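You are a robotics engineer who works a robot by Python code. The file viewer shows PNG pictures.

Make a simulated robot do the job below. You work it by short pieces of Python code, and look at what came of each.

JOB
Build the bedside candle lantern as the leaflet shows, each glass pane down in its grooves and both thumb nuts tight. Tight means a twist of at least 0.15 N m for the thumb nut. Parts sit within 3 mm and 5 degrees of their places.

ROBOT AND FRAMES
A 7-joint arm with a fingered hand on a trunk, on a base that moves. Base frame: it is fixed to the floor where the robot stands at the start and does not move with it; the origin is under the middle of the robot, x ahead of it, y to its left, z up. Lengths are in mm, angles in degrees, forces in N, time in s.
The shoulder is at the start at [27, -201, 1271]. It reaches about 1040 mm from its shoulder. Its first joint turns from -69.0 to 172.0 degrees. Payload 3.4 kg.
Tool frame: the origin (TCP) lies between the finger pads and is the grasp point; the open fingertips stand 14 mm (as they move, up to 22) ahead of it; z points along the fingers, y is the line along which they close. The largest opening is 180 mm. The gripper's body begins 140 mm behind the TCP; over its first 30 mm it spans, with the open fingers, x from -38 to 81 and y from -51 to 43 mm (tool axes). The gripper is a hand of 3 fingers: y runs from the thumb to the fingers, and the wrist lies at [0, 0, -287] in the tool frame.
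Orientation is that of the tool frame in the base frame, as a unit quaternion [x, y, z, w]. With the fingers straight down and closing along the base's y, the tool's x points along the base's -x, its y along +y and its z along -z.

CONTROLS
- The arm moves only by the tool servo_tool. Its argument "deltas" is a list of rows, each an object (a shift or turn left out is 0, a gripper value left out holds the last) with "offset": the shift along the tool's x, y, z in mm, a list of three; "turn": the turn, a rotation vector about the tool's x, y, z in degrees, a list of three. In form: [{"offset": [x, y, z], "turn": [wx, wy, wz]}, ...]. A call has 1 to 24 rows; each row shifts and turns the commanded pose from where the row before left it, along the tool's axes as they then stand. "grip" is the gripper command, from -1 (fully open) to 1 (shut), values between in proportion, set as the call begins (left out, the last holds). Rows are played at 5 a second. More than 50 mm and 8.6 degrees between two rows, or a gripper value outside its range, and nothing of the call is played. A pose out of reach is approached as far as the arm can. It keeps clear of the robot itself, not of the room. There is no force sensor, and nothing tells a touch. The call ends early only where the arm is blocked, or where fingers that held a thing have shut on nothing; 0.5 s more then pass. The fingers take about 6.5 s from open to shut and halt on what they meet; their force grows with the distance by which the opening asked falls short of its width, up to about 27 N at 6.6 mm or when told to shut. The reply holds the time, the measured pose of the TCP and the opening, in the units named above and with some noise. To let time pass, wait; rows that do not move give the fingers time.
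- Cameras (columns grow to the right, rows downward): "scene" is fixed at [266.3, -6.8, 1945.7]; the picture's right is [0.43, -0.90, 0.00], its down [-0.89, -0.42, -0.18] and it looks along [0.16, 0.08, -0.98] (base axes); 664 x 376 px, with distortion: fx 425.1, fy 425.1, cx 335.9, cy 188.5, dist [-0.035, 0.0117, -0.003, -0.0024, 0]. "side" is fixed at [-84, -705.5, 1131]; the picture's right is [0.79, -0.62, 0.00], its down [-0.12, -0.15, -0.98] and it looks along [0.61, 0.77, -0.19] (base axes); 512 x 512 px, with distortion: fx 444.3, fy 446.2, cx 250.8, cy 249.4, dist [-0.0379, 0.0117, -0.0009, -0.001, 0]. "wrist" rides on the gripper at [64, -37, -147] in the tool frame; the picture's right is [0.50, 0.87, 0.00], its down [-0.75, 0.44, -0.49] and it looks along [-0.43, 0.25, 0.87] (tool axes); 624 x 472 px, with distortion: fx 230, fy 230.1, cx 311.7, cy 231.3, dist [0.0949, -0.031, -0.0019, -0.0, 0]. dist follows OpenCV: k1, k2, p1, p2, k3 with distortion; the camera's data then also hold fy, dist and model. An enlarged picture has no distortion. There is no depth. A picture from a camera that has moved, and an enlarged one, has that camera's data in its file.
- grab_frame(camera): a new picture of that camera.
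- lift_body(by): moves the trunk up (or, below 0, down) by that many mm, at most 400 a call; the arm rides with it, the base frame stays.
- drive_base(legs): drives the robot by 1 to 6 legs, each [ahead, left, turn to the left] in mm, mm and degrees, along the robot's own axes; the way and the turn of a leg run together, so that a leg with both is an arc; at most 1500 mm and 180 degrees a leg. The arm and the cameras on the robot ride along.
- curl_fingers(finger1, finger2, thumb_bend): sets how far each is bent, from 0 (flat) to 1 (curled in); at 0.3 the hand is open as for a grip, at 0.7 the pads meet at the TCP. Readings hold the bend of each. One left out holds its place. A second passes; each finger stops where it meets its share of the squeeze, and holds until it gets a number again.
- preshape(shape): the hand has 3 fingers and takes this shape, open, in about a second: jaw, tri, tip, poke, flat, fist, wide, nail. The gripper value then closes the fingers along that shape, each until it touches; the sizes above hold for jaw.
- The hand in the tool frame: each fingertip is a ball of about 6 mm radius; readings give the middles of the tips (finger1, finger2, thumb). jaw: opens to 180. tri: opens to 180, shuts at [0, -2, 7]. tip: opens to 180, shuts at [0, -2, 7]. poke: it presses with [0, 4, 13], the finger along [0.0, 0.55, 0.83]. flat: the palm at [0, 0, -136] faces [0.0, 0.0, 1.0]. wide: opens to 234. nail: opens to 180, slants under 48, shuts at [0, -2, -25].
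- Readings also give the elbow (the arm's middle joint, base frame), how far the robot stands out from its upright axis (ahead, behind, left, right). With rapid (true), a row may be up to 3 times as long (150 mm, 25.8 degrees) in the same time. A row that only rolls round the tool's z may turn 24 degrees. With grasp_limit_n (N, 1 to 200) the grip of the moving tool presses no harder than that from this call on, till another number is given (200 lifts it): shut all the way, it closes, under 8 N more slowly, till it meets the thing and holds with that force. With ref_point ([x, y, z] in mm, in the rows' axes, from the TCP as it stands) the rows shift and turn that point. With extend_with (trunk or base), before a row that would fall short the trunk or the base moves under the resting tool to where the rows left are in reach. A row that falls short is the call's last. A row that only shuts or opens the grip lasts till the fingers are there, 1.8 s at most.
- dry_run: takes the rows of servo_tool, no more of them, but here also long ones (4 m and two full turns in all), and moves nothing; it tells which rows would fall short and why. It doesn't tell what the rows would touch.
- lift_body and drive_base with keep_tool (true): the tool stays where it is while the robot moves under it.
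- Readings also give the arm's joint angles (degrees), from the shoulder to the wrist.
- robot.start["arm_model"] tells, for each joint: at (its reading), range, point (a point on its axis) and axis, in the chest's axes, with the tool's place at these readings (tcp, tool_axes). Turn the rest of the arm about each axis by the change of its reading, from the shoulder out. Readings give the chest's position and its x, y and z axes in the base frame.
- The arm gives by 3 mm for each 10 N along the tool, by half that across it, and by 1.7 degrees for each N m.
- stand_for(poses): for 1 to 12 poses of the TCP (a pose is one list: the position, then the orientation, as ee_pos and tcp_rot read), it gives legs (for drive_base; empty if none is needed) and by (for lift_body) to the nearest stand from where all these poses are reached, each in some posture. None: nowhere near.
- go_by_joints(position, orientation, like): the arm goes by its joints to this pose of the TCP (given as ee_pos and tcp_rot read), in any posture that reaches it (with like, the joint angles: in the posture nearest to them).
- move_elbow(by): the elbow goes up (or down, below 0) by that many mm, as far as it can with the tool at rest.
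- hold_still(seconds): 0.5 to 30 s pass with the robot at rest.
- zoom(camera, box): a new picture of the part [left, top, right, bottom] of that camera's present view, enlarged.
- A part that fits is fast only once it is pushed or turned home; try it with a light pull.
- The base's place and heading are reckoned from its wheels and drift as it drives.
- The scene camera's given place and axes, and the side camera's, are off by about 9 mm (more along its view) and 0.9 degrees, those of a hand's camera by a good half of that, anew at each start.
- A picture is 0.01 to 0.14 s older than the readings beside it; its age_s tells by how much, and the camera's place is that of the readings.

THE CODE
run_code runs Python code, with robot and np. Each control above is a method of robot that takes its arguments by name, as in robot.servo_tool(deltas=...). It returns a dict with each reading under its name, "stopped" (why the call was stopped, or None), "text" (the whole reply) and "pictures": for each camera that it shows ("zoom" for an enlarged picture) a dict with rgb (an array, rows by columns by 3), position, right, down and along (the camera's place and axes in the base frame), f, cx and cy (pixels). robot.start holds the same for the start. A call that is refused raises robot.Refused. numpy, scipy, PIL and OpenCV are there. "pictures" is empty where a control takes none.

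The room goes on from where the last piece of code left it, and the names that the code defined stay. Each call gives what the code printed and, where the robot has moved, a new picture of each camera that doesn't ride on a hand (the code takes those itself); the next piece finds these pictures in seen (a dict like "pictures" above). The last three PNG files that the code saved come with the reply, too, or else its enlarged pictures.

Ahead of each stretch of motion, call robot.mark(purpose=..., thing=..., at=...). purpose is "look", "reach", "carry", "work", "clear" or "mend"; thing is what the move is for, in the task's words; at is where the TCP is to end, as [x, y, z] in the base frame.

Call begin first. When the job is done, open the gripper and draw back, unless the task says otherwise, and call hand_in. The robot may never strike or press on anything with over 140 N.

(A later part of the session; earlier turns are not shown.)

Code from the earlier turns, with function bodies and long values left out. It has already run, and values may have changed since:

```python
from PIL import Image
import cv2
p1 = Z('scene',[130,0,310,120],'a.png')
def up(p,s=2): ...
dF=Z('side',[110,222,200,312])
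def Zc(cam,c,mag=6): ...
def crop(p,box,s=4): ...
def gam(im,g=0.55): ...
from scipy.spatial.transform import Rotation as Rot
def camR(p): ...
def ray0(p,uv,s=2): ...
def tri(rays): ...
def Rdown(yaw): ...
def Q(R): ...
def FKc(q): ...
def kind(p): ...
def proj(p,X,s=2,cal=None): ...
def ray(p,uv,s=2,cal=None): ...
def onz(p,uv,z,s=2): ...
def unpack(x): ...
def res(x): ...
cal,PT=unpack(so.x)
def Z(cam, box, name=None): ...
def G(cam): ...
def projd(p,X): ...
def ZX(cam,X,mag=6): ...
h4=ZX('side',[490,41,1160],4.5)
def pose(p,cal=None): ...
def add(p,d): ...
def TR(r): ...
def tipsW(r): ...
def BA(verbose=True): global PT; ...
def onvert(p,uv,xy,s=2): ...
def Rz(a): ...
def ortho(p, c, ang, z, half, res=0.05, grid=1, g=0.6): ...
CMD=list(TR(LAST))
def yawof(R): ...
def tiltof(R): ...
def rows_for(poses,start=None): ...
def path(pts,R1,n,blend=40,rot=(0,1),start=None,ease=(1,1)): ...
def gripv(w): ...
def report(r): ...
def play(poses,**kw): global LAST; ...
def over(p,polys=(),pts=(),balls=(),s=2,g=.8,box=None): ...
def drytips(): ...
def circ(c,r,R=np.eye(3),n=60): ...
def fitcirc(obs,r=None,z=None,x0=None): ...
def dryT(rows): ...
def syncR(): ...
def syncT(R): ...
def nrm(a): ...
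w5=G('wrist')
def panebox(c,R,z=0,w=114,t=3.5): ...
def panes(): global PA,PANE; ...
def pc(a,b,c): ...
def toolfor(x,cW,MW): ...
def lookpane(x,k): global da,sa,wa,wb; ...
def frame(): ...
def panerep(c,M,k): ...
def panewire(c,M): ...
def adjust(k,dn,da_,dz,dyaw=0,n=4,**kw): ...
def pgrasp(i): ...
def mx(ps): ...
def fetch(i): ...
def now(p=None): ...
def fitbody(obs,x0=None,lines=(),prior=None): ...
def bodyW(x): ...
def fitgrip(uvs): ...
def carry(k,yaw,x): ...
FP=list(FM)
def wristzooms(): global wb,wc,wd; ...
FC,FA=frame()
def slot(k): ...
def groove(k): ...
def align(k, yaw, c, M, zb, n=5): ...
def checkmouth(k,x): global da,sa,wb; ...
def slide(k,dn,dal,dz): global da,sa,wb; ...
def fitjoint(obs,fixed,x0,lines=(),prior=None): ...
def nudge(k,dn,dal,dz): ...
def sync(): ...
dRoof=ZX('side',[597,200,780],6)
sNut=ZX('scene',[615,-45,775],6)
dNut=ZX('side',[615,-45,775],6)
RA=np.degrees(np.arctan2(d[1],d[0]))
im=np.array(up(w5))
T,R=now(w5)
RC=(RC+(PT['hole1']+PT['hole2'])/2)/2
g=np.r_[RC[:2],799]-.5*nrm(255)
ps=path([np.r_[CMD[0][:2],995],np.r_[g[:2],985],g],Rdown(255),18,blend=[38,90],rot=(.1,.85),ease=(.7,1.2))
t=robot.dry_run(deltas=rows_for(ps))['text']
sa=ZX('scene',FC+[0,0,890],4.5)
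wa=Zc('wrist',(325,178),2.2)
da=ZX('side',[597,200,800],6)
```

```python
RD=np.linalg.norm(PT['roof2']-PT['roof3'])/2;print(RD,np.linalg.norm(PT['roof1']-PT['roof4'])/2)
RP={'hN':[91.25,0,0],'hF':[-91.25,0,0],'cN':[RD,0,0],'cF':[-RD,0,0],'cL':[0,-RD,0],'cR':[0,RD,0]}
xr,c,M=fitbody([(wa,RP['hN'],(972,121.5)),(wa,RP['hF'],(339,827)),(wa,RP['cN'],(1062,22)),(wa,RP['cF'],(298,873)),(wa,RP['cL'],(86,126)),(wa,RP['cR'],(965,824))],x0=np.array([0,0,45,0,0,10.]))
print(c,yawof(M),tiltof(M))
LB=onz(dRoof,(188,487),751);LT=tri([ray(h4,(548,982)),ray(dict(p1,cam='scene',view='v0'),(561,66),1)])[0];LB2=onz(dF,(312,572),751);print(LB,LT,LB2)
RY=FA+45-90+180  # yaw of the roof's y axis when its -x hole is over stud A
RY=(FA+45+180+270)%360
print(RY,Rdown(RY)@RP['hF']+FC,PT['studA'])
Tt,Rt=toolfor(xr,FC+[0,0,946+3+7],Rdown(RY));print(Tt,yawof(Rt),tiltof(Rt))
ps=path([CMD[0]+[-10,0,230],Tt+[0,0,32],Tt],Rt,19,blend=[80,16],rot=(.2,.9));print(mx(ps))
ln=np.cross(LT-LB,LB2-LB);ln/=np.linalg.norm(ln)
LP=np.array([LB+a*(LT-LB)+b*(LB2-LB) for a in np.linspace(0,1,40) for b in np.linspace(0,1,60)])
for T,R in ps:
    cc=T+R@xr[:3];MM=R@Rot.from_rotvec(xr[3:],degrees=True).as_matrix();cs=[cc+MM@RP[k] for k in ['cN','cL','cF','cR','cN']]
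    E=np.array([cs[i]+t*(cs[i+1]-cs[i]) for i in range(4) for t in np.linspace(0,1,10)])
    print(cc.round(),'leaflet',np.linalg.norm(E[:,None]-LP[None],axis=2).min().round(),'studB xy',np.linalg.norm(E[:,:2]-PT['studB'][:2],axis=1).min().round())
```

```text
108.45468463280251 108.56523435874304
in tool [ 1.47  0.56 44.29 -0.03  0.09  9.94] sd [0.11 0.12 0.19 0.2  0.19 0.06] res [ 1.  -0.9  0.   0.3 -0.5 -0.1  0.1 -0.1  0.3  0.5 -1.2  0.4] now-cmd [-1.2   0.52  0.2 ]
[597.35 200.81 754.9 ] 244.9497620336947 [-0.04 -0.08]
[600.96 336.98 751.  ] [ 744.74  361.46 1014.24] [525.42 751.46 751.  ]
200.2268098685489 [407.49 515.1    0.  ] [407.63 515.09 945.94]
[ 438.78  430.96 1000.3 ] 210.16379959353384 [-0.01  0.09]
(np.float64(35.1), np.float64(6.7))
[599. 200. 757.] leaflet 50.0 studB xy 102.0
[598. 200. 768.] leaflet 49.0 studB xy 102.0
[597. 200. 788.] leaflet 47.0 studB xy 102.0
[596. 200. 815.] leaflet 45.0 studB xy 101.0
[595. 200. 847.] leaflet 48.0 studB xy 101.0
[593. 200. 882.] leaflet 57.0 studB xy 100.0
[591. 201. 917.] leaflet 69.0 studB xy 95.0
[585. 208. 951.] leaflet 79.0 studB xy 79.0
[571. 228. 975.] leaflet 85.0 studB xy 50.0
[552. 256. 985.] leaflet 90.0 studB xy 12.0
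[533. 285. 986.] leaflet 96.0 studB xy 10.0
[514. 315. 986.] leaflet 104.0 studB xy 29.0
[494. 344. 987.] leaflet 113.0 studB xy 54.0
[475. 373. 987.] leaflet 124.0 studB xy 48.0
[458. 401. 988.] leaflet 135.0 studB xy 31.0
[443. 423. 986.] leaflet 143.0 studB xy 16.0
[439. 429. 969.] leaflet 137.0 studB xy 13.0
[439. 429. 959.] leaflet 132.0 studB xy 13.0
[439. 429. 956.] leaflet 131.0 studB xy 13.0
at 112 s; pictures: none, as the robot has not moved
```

```python
robot.mark(purpose='carry',thing='roof',at=[439,431,977])
r=play(ps)
def lookroof(xr):
    global wa,da,sa,wn,wf
    c,M=bodyW(xr)
    wa=Zc('wrist',(325,178),2.2);da=ZX('side',FC+[0,0,950],6);sa=ZX('scene',FC+[0,0,950],4)
    wn=ZX('wrist',c+M@RP['hN'],6);wf=ZX('wrist',c+M@RP['hF'],6)
    for p,f in [(wa,'a.png'),(da,'b.png'),(sa,'c.png')]:
        over(p,g=.65).save(f);print({k:np.round(proj(p,c+M@v)).tolist() for k,v in RP.items()})
lookroof(xr)
```

```text
t 116.3 stop None pos [ 440.   431.  1001.5] err [1.22 0.04 1.2 ] yaw 210.16/210.16 tilt [-0.2   0.11] w 32.0 
  tips [[18.9, 11.7, 7.5], [-17.8, 11.6, 7.0], [-0.2, -19.7, 6.7]] q [93.6, 32.3, -88.9, 80.8, -89.0, 92.3, 65.0] elb [498.7, 81.8, 1275.6] trunk [-369.0, 173.0] [-27.1, 71.2, 46.8]
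{'hN': [973.0, 121.0], 'hF': [339.0, 827.0], 'cN': [1062.0, 22.0], 'cF': [298.0, 873.0], 'cL': [86.0, 126.0], 'cR': [964.0, 824.0]}
{'hN': [807.0, 513.0], 'hF': [235.0, 451.0], 'cN': [865.0, 520.0], 'cF': [185.0, 446.0], 'cL': [824.0, 427.0], 'cR': [146.0, 543.0]}
{'hN': [950.0, 395.0], 'hF': [364.0, 343.0], 'cN': [1006.0, 400.0], 'cF': [309.0, 338.0], 'cL': [708.0, 37.0], 'cR': [602.0, 713.0]}
at 116 s; pictures: scene, side, a.png, b.png, c.png
```

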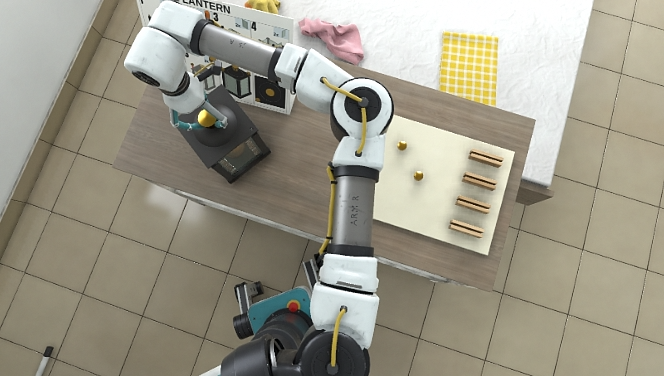

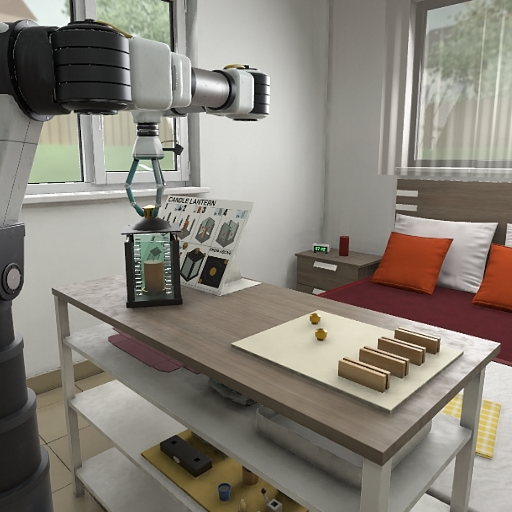

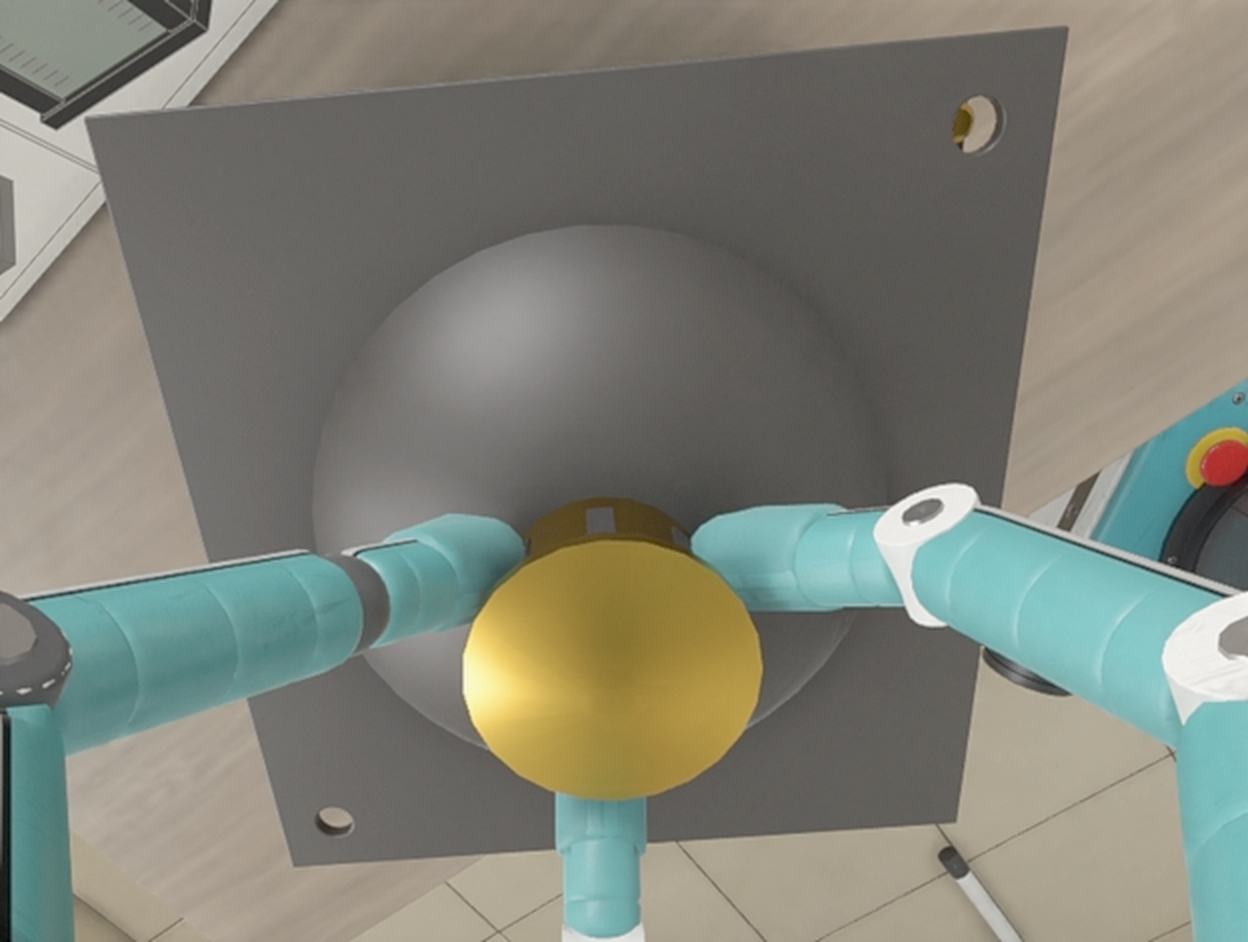

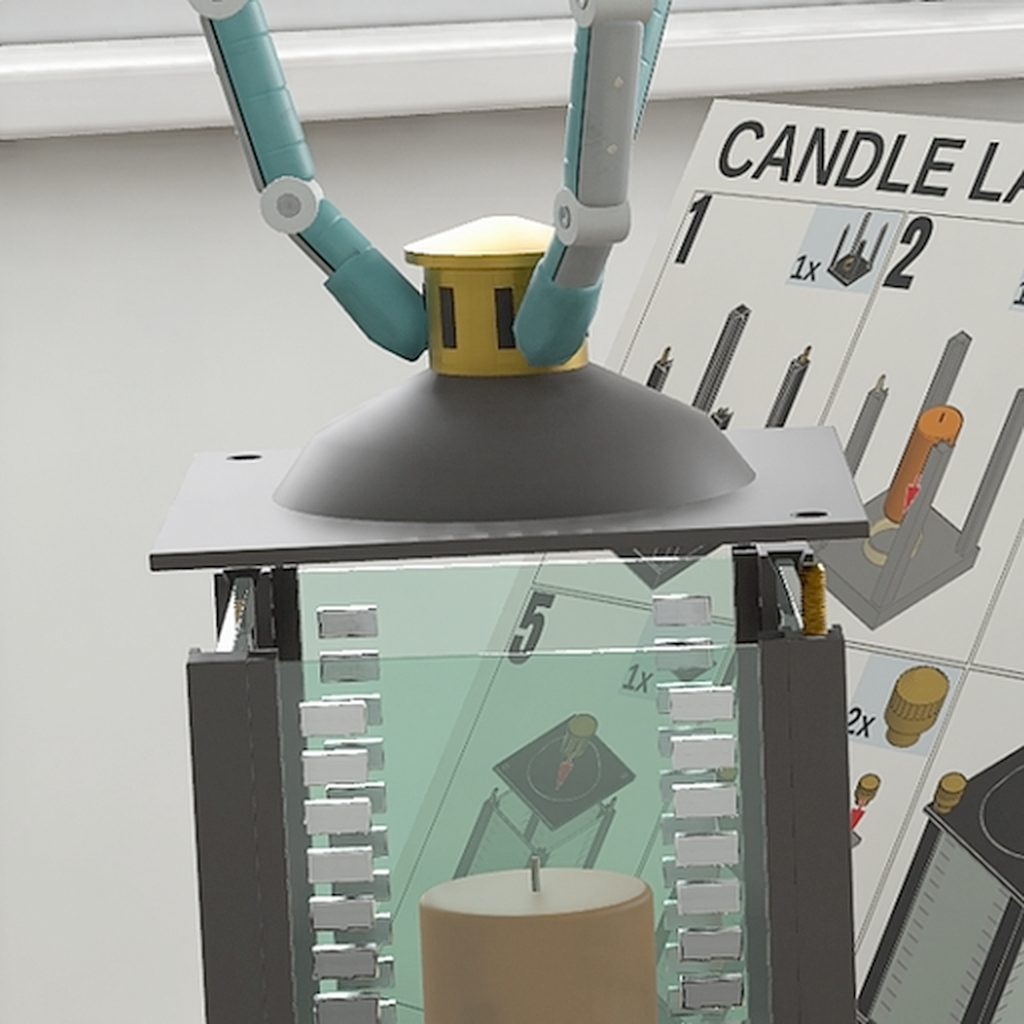

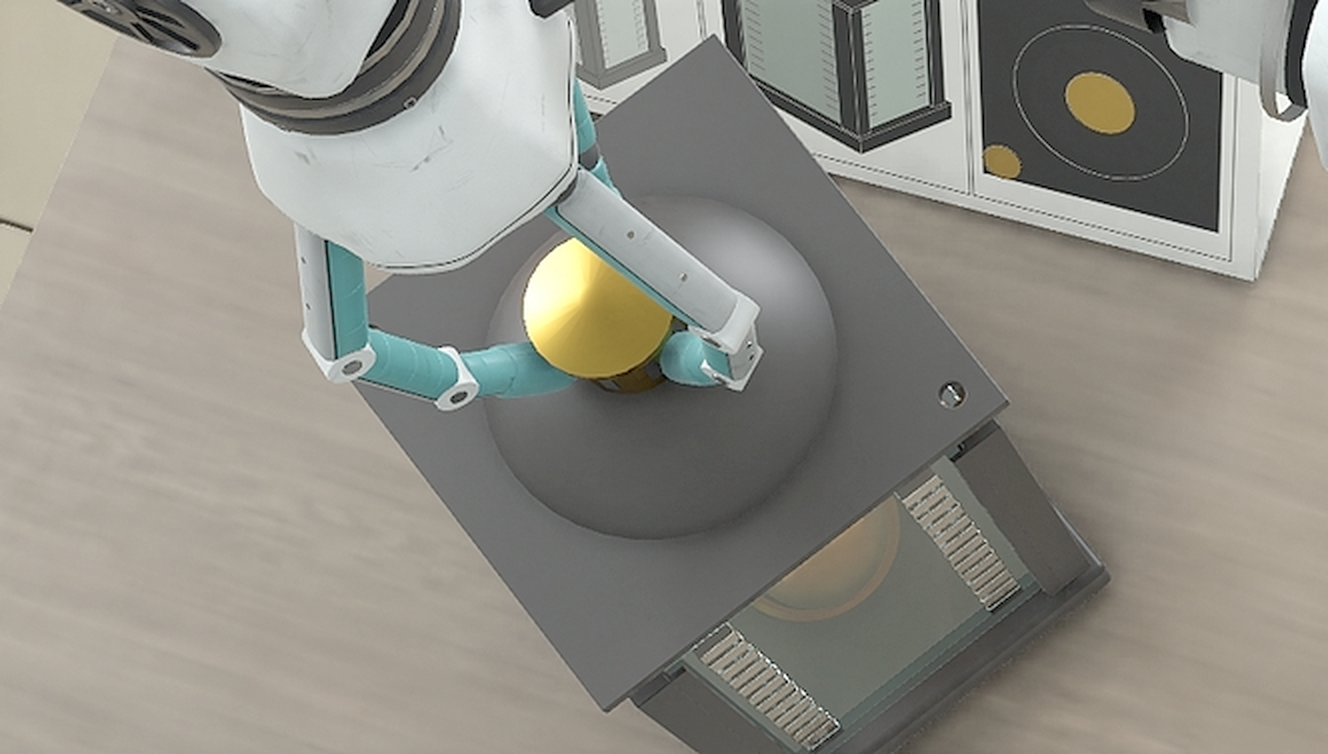

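```python
xr,c,M=fitjoint([(wa,RP['hN'],(978,124.5)),(wa,RP['hF'],(335,822)),(wa,RP['cN'],(1069,26)),(wa,RP['cF'],(294,867)),(wa,RP['cL'],(85,117)),(wa,RP['cR'],(957,823)),
(da,RP['hN'],(809,514)),(da,RP['hF'],(243,457)),(da,RP['cN'],(867,521)),(da,RP['cF'],(193,452)),(da,RP['cL'],(834,425)),(da,RP['cR'],(149,555)),
(sa,RP['hN'],(952,395)),(sa,RP['cN'],(1008,401)),(sa,RP['cL'],(714,33)),(sa,RP['cR'],(603,711))],[],xr)
def roofrep(c,M): print('centre',c-FC,'B',c+M@RP['hN']-PT['studB'],'A',c+M@RP['hF']-PT['studA'],'yaw',yawof(M)-RY,'tilt',tiltof(M))
roofrep(c,M)
over(wn,polys=[circ(PT['studB'],2.2),circ(c+M@RP['hN'],4.25)],g=.6).save('a.png')
```

```text
in tool [ 2.21 -0.44 45.28  0.83  0.62 10.6 ] view [ 0.76 -0.03 -0.85 -0.01 -0.06  0.03] sd [0.14 0.18 0.12 0.1  0.08 0.06] res [ 0.2 -0.3  0.  -0.1 -0.2  0.  -0.2 -0.1  0.1  0.3 -0.1 -0.3 -0.2  0.6  0.5  0.1 -0.1 -0.3  1.5  0.1 -1.8 -0.5 -0.2 -0.4  0.4  0.2 -0.  -0.2 -0.2
  0.6  0.1 -0.1  0.8 -0.  -0.9 -0.  -0.5  0.2] true-cmd [0.56 1.29 0.38]
centre [  1.06   1.23 956.24] B [ 0.11  0.91 10.85] A [1.87 1.59 9.67] yaw -0.6310611980178749 tilt [ 1.05 -0.05]
at 116 s; pictures: a.png
```

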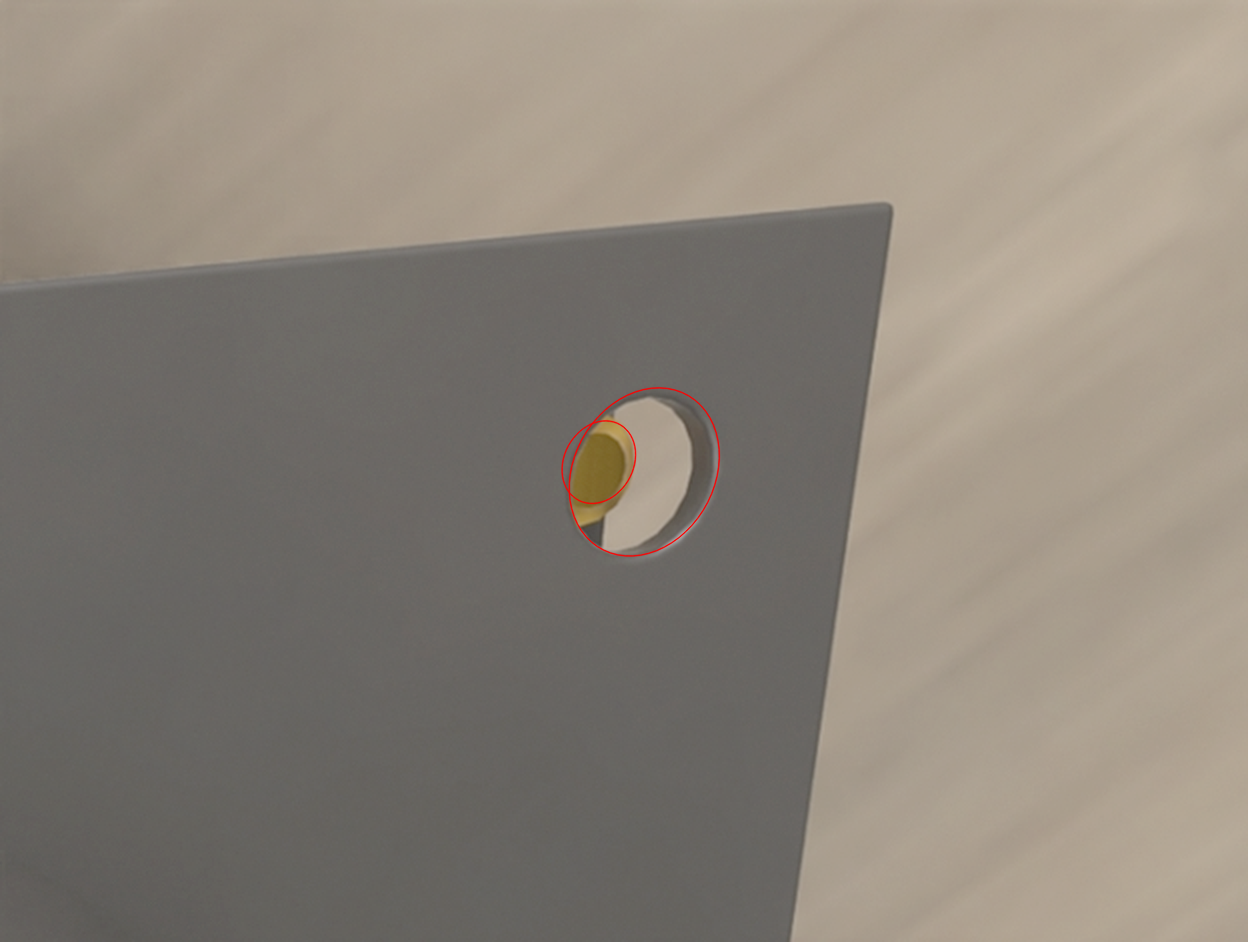

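```python
def small(d,dyaw=0,prof=((.45,.12),(.9,.33),(1,.58),(1,.83),(1,1)),**kw):
    d=np.array(d,float)
    return play([(CMD[0]+d*[f,f,g],Rz(dyaw*f)@CMD[1]) for f,g in prof],**kw)
r=small([-1.0,-1.25,-7.5],.6)
lookroof(xr)
```

```text
t 117.8 stop None pos [437.4 429.2 994.8] err [-0.38 -0.51  2.  ] yaw 210.67/210.76 tilt [0.01 0.26] w 31.5 
  tips [[18.9, 11.7, 7.5], [-17.8, 11.6, 7.0], [-0.2, -19.7, 6.7]] q [93.0, 32.5, -89.1, 81.4, -89.3, 91.7, 64.9] elb [498.3, 79.8, 1270.8] trunk [-369.0, 173.0] [-27.2, 71.2, 46.8]
{'hN': [978.0, 122.0], 'hF': [335.0, 821.0], 'cN': [1068.0, 24.0], 'cF': [294.0, 866.0], 'cL': [84.0, 117.0], 'cR': [957.0, 821.0]}
{'hN': [806.0, 547.0], 'hF': [236.0, 487.0], 'cN': [864.0, 553.0], 'cF': [187.0, 481.0], 'cL': [825.0, 453.0], 'cR': [145.0, 588.0]}
{'hN': [958.0, 409.0], 'hF': [377.0, 356.0], 'cN': [1014.0, 414.0], 'cF': [323.0, 351.0], 'cL': [718.0, 51.0], 'cR': [613.0, 725.0]}
at 118 s; pictures: scene, side, a.png, b.png, c.png
```

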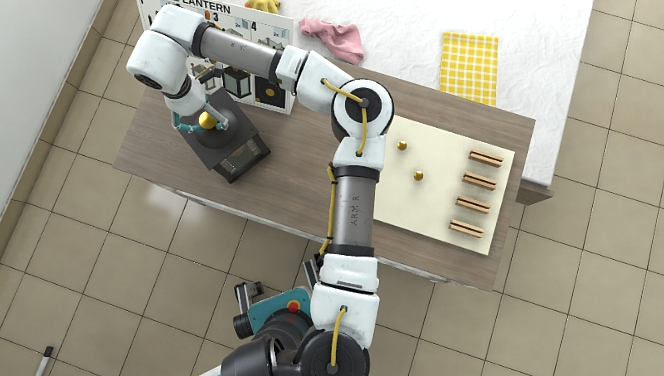

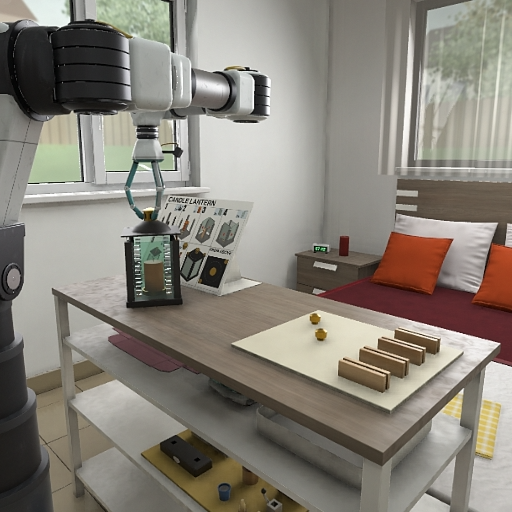

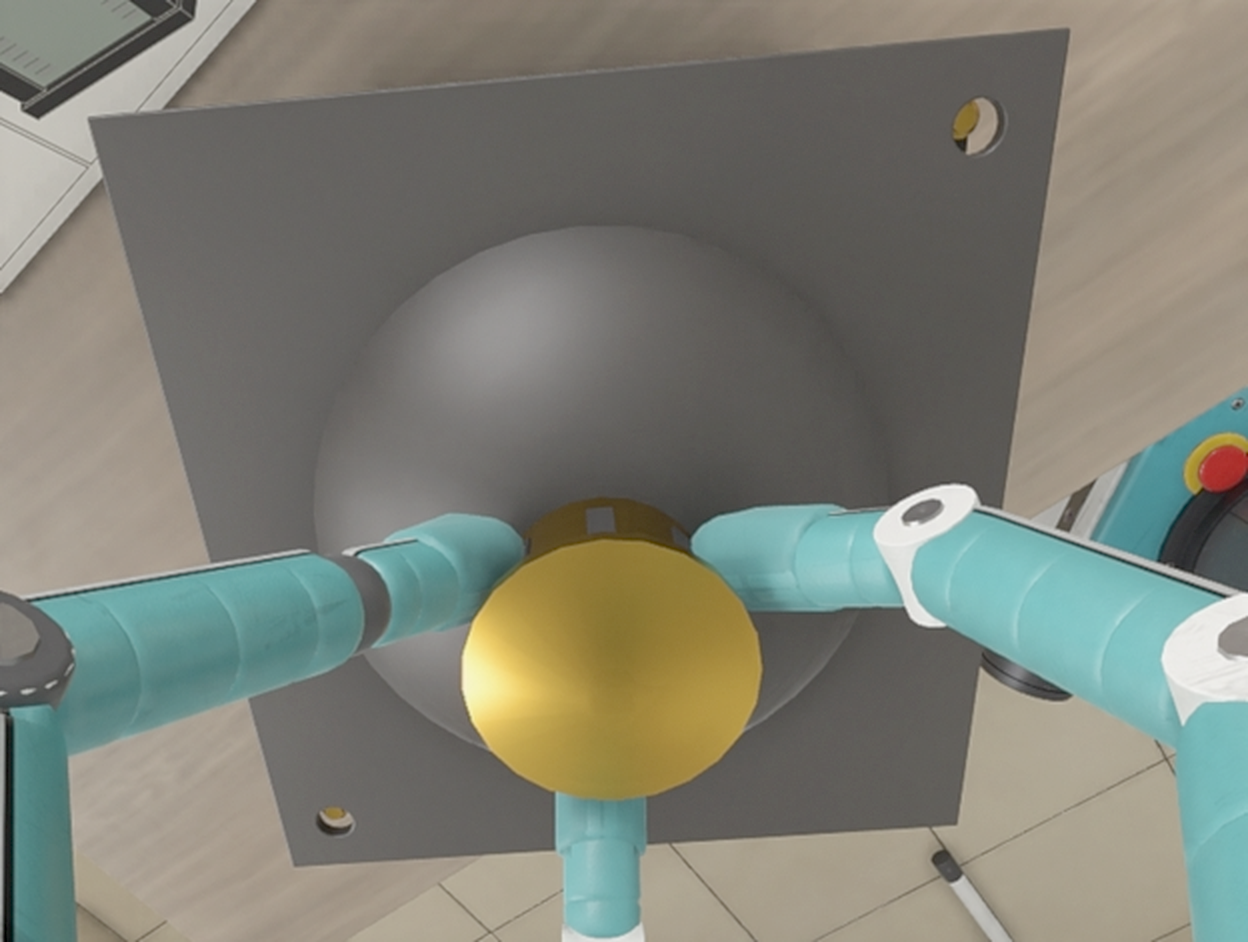

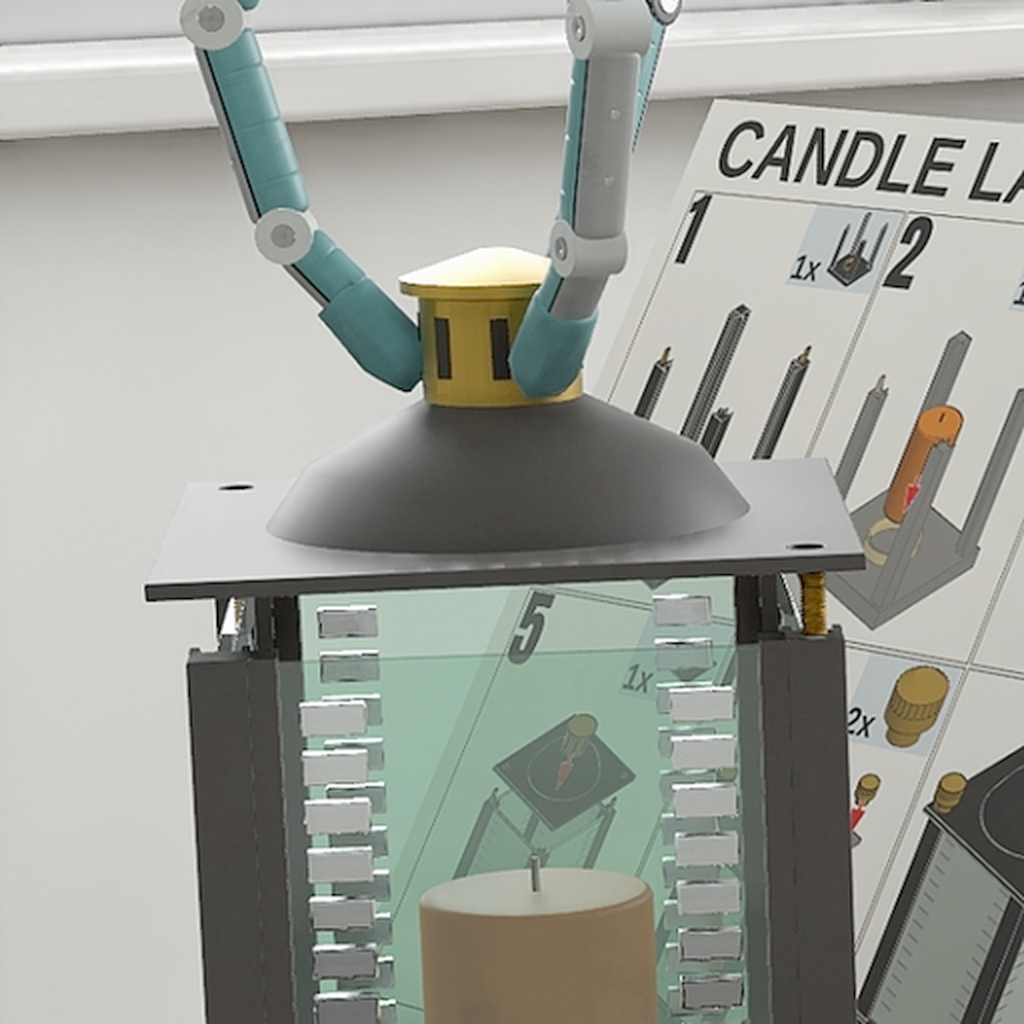

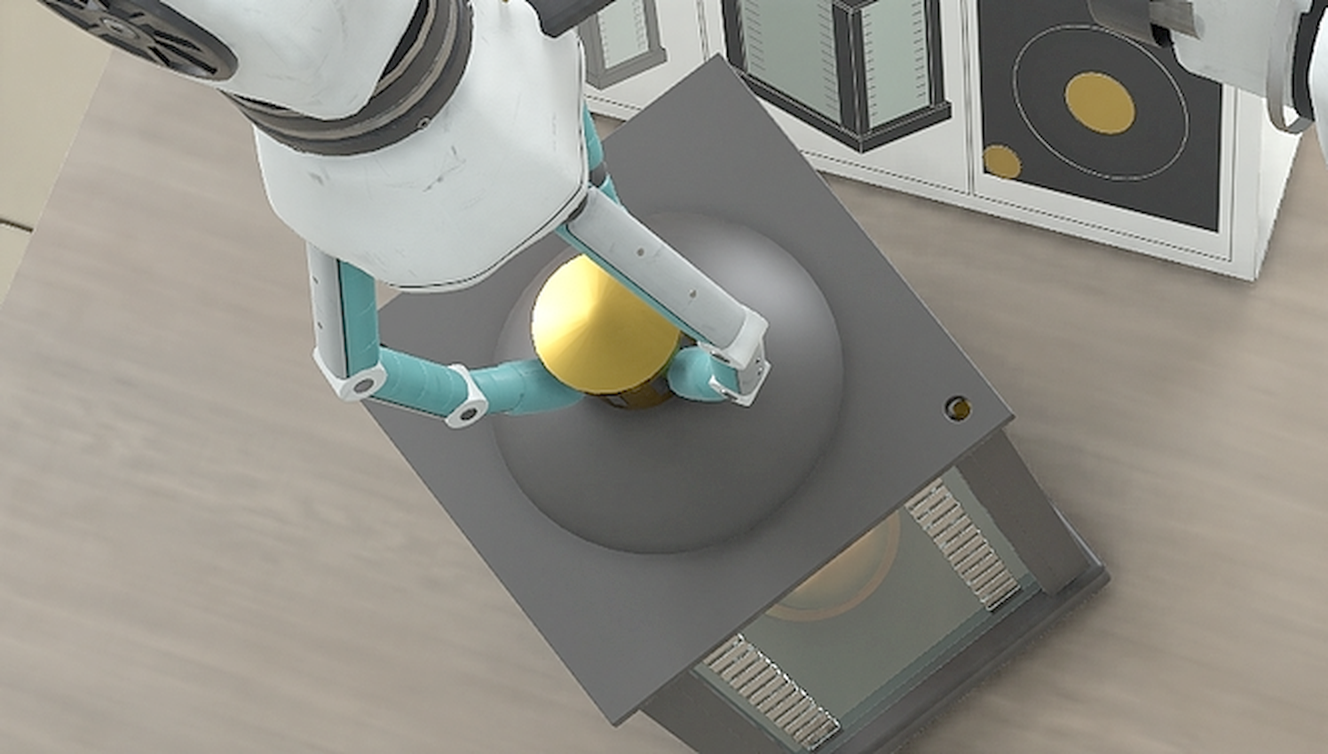

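```python
xr,c,M=fitjoint([(wa,RP['hN'],(979,126)),(wa,RP['hF'],(336,822)),(wa,RP['cN'],(1070,28)),(wa,RP['cF'],(295,867)),(wa,RP['cL'],(88,117)),(wa,RP['cR'],(958,824)),
(da,RP['hN'],(805,546.5)),(da,RP['hF'],(235.5,487)),(da,RP['cN'],(864,553)),(da,RP['cF'],(186,482)),(da,RP['cL'],(825,458)),(da,RP['cR'],(145,585)),
(sa,RP['hN'],(958,408.5)),(sa,RP['cN'],(1014,414)),(sa,RP['cL'],(719,52)),(sa,RP['cR'],(613,724))],[(wa,'studB',(964,119))],xr)
roofrep(c,M)
a=over(wn,polys=[circ(PT['studB'],2),circ(c+M@RP['hN'],4)],g=.6,box=(400,250,900,700));b=over(wf,polys=[circ(PT['studA'],2),circ(c+M@RP['hF'],4)],g=.6,box=(400,250,900,700))
Image.fromarray(np.hstack([np.array(a),np.array(b)])).save('a.png')
```

```text
in tool [ 1.79  0.26 44.54  0.32  0.63 10.57] view [ 0.44  0.01 -0.04 -0.01  0.01  0.07] sd [0.12 0.16 0.12 0.1  0.08 0.06] res [-0.1 -0.2 -0.2 -0.  -0.5  0.  -0.3 -0.2  0.4  1.  -0.1  0.6  0.6  0.3  0.4  0.4  0.2 -0.   0.6  0.2 -0.1 -1.   0.  -0.5  0.4  0.4 -0.3  0.   0.
  0.4 -0.2  0.6  0.6 -1.2  0.4  0.  -0.  -0.1  0.1  0.6] true-cmd [-0.32  0.98  1.02]
centre [ -1.3   -0.3  949.31] B [-1.59 -0.38  3.91] A [-1.16 -0.19  2.74] yaw -0.1903040373042586 tilt [ 0.59 -0.21]
at 118 s; pictures: a.png
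```

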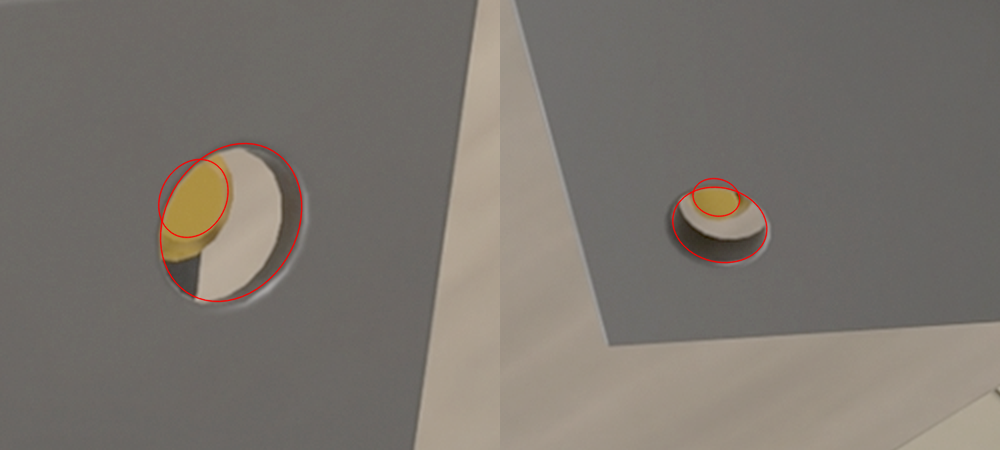

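```python
r=small([.7,.2,-(949.3-932.8)-.4],.05,prof=((.7,.01),(1,.05),(1,.14),(1,.3),(1,.52),(1,.75),(1,.92),(1,1)))
lookroof(xr)
```

```text
t 119.6 stop None pos [439.  430.7 977.9] err [0.52 0.79 2.  ] yaw 210.67/210.81 tilt [0.01 0.26] w 31.5 
  tips [[18.9, 11.7, 7.5], [-17.8, 11.6, 7.0], [0.5, -20.7, 6.9]] q [91.8, 32.5, -89.5, 81.2, -90.1, 90.5, 64.7] elb [500.2, 79.3, 1264.6] trunk [-369.0, 173.0] [-27.1, 71.2, 46.8]
{'hN': [979.0, 125.0], 'hF': [337.0, 822.0], 'cN': [1069.0, 27.0], 'cF': [295.0, 867.0], 'cL': [89.0, 120.0], 'cR': [959.0, 825.0]}
{'hN': [815.0, 617.0], 'hF': [245.0, 553.0], 'cN': [873.0, 624.0], 'cF': [195.0, 547.0], 'cL': [832.0, 522.0], 'cR': [156.0, 656.0]}
{'hN': [973.0, 422.0], 'hF': [400.0, 371.0], 'cN': [1027.0, 427.0], 'cF': [347.0, 366.0], 'cL': [736.0, 71.0], 'cR': [633.0, 733.0]}
at 120 s; pictures: scene, side, a.png, b.png, c.png
```

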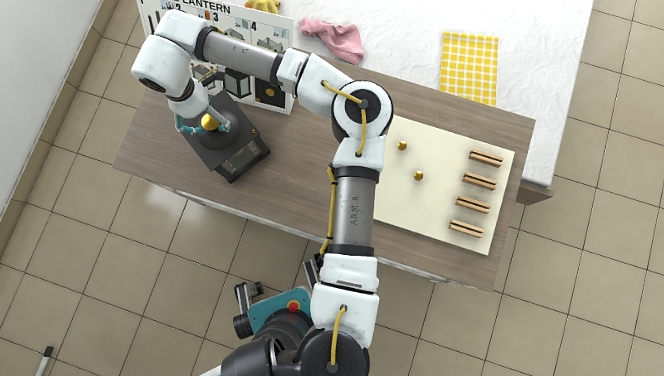

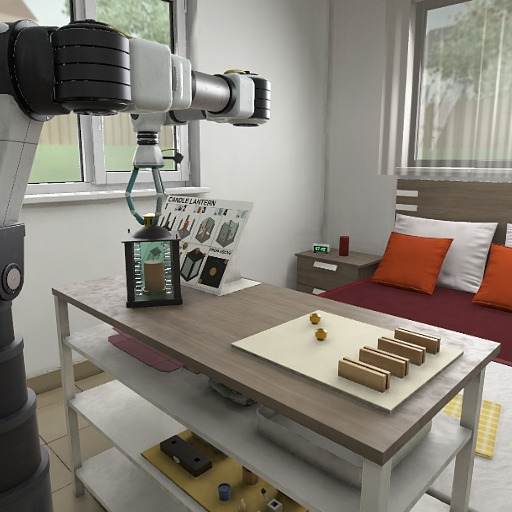

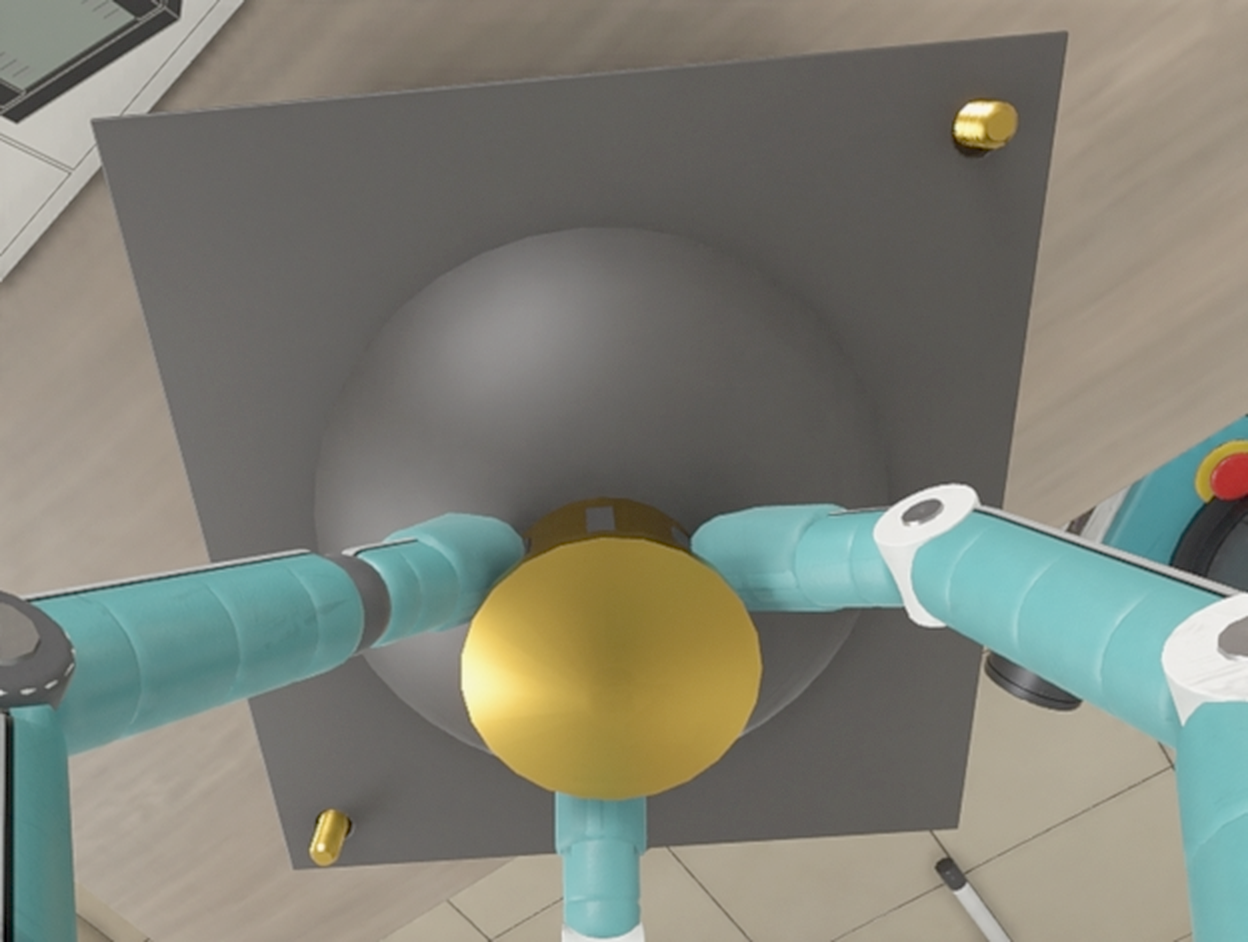

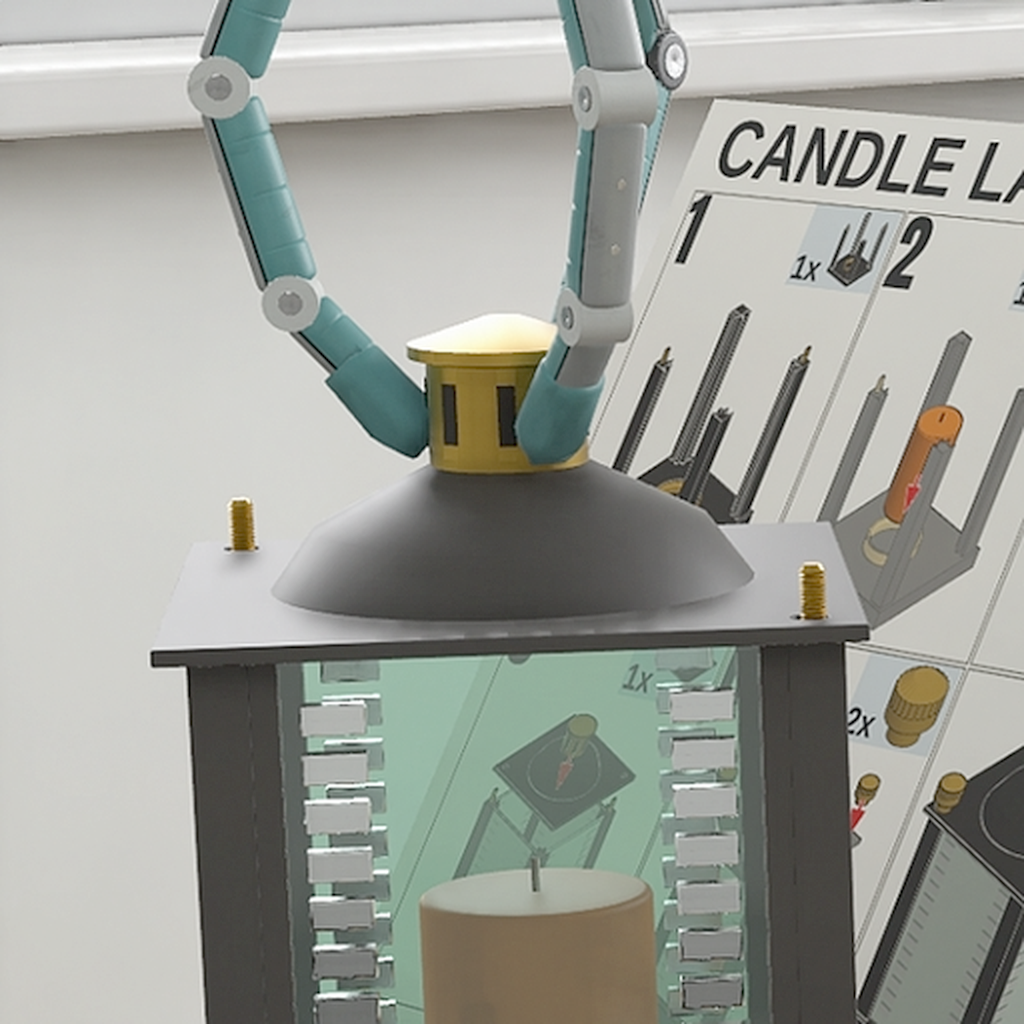

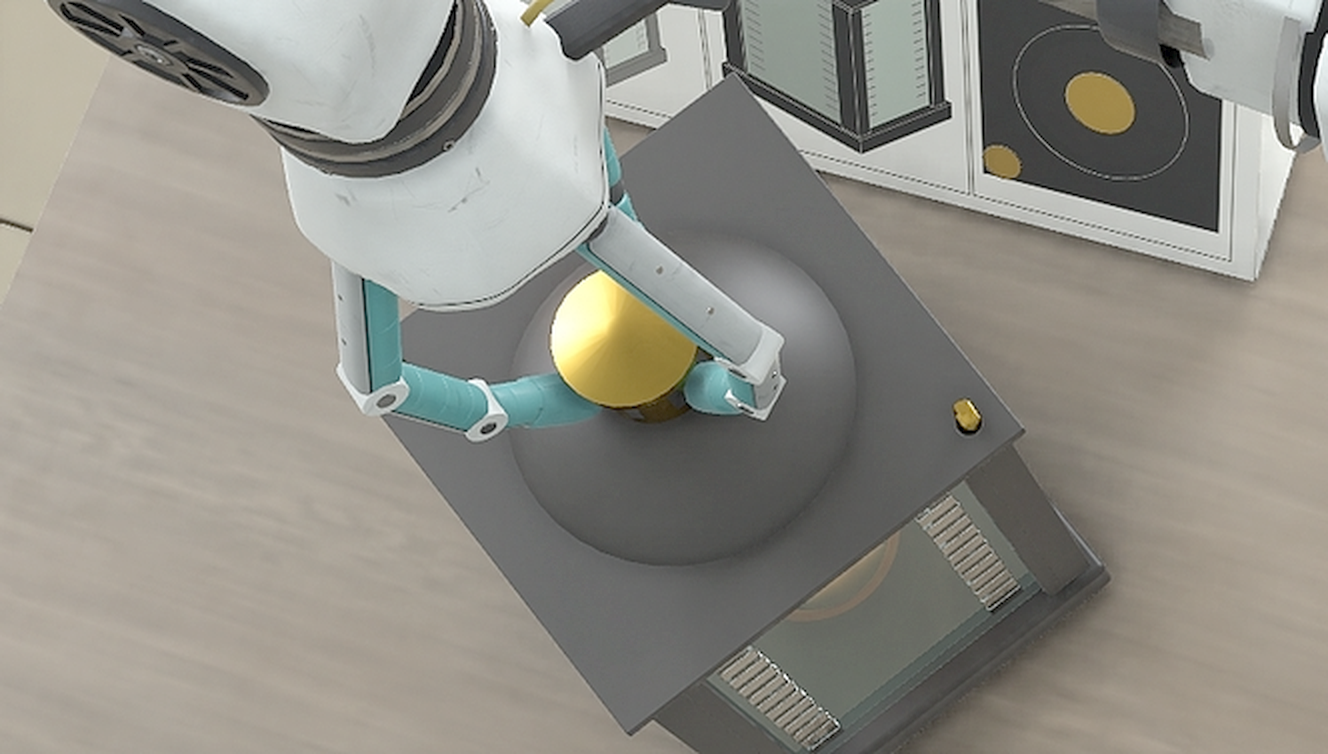

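```python
def c4(uv): return ((uv[0]+700+.5)/2-.5,(uv[1]+600+.5)/2-.5)
N=[]
for su,du in [((554.5,168.5),(245,195)),((752,532),(391,565))]:
    X,e=tri([ray(sNut,su),ray(dNut,c4(du))]);print(X,e);N.append(X)
print(PT['mat2'][2])
for nm,uv in [('top',(391,493)),('rimL',(246,563)),('rimR',(536,567)),('knurlL',(244,620)),('botL',(247,680)),('botR',(525,686)),('neckL',(296,765)),('neckR',(471,768))]:
    X=onvert(dNut,c4(uv),N[1]);print(nm,round(X[2],1),round(np.linalg.norm((X-N[1])[:2]),1))
o,_=pose(dNut);u=(o-N[1])*[1,1,0];u/=np.linalg.norm(u)
for nm,uv,rr in [('rim',(390,607),13),('knurl',(388,671),12.6),('body',(386,735),12.6),('neck',(383,796),8)]: print(nm,onvert(dNut,c4(uv),N[1]+u*rr)[2])
```

```text
[649.61  -1.23 777.53] [0.1609905469602573, 0.16099054696016213]
[589.2  -78.96 777.5 ] [0.13134907967613904, 0.13134907967636325]
757.4056175244054
top 784.3 0.3
rimL 776.9 13.1
rimR 778.2 12.8
knurlL 771.4 13.1
botL 765.6 12.7
botR 766.8 12.2
neckL 757.7 8.1
neckR 758.5 7.6
rim 778.574096874603
knurl 772.3519847362768
body 766.2727574827181
neck 758.549821774269
at 120 s; pictures: none, as the robot has not moved
```

```python
sync()
def ypath(pts,dyaw,n,blend=40,ease=(1,1),rows=None,Rend=None):
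    # as path, but the turn about the vertical runs evenly over the given rows
    y0=yawof(CMD[1]);ps=path(pts,Rz(-dyaw)@Rend if Rend is not None else Rdown(y0),n,blend=blend,ease=ease)
    a,b=rows or (0,n);w=np.zeros(n);w[a:b]=1;w[a]=w[b-1]=.45;f=np.cumsum(w)/w.sum()
    return [(T,Rz(dyaw*fi)@R) for (T,R),fi in zip(ps,f)]
robot.mark(purpose='clear',thing='roof',at=(CMD[0]+[0,0,50]).tolist())
r=play([tuple(CMD)]*5+path([CMD[0]+[0,0,42]],CMD[1],4),grip=gripv(58))
g=np.r_[N[0][:2],780.3]-Rdown(325)@[.7,.5,0]
robot.mark(purpose='reach',thing='thumb nut',at=g.tolist())
ps=ypath([CMD[0]+[12,-25,22],CMD[0]+[70,-145,10],g+[0,0,100],g],325-yawof(CMD[1]),21,blend=[15,60,55],ease=(.8,1.2),rows=(1,18));print(mx(ps))
t=robot.dry_run(deltas=rows_for(ps))['text'];assert t.startswith('every'),t
r=play(ps,grip=gripv(42))
wa=Zc('wrist',(318,210),5);over(wa,g=1).save('a.png')
da=ZX('side',N[0],6);over(da,g=.9).save('b.png')
dL=ZX('side',FC+[0,0,900],6);over(dL,pts=[PT['studA'],PT['studB']],g=.65).save('c.png')
```

```text
sync [ 0.12  0.28 -0.15] -0.01 [-0.01 -0.01]
t 122.9 stop None pos [ 438.8  430.1 1018.9] err [0.26 0.05 1.08] yaw 210.67/210.80 tilt [0.01 0.26] w 58.3 
  tips [[31.6, 17.7, 7.0], [-29.7, 17.1, 8.0], [0.1, -35.0, 7.3]] q [94.7, 32.3, -88.0, 80.9, -88.2, 93.9, 64.7] elb [497.8, 78.0, 1283.0] trunk [-369.0, 173.0] [-27.1, 71.2, 46.8]
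(np.float64(38.5), np.float64(7.2))
t 127.6 stop None pos [648.3  -2.3 781.7] err [-0.5  -0.79  1.4 ] yaw 324.92/325.00 tilt [-0.2  -0.11] w 41.5 
  tips [[24.5, 13.0, 7.3], [-23.1, 14.3, 7.0], [-0.3, -27.0, 6.5]] q [76.1, 83.7, -102.0, 85.3, -89.9, 62.6, -96.4] elb [457.5, -258.0, 1235.8] trunk [-369.0, 173.0] [-27.1, 71.2, 46.8]
at 128 s; pictures: scene, side, a.png, b.png, c.png
```

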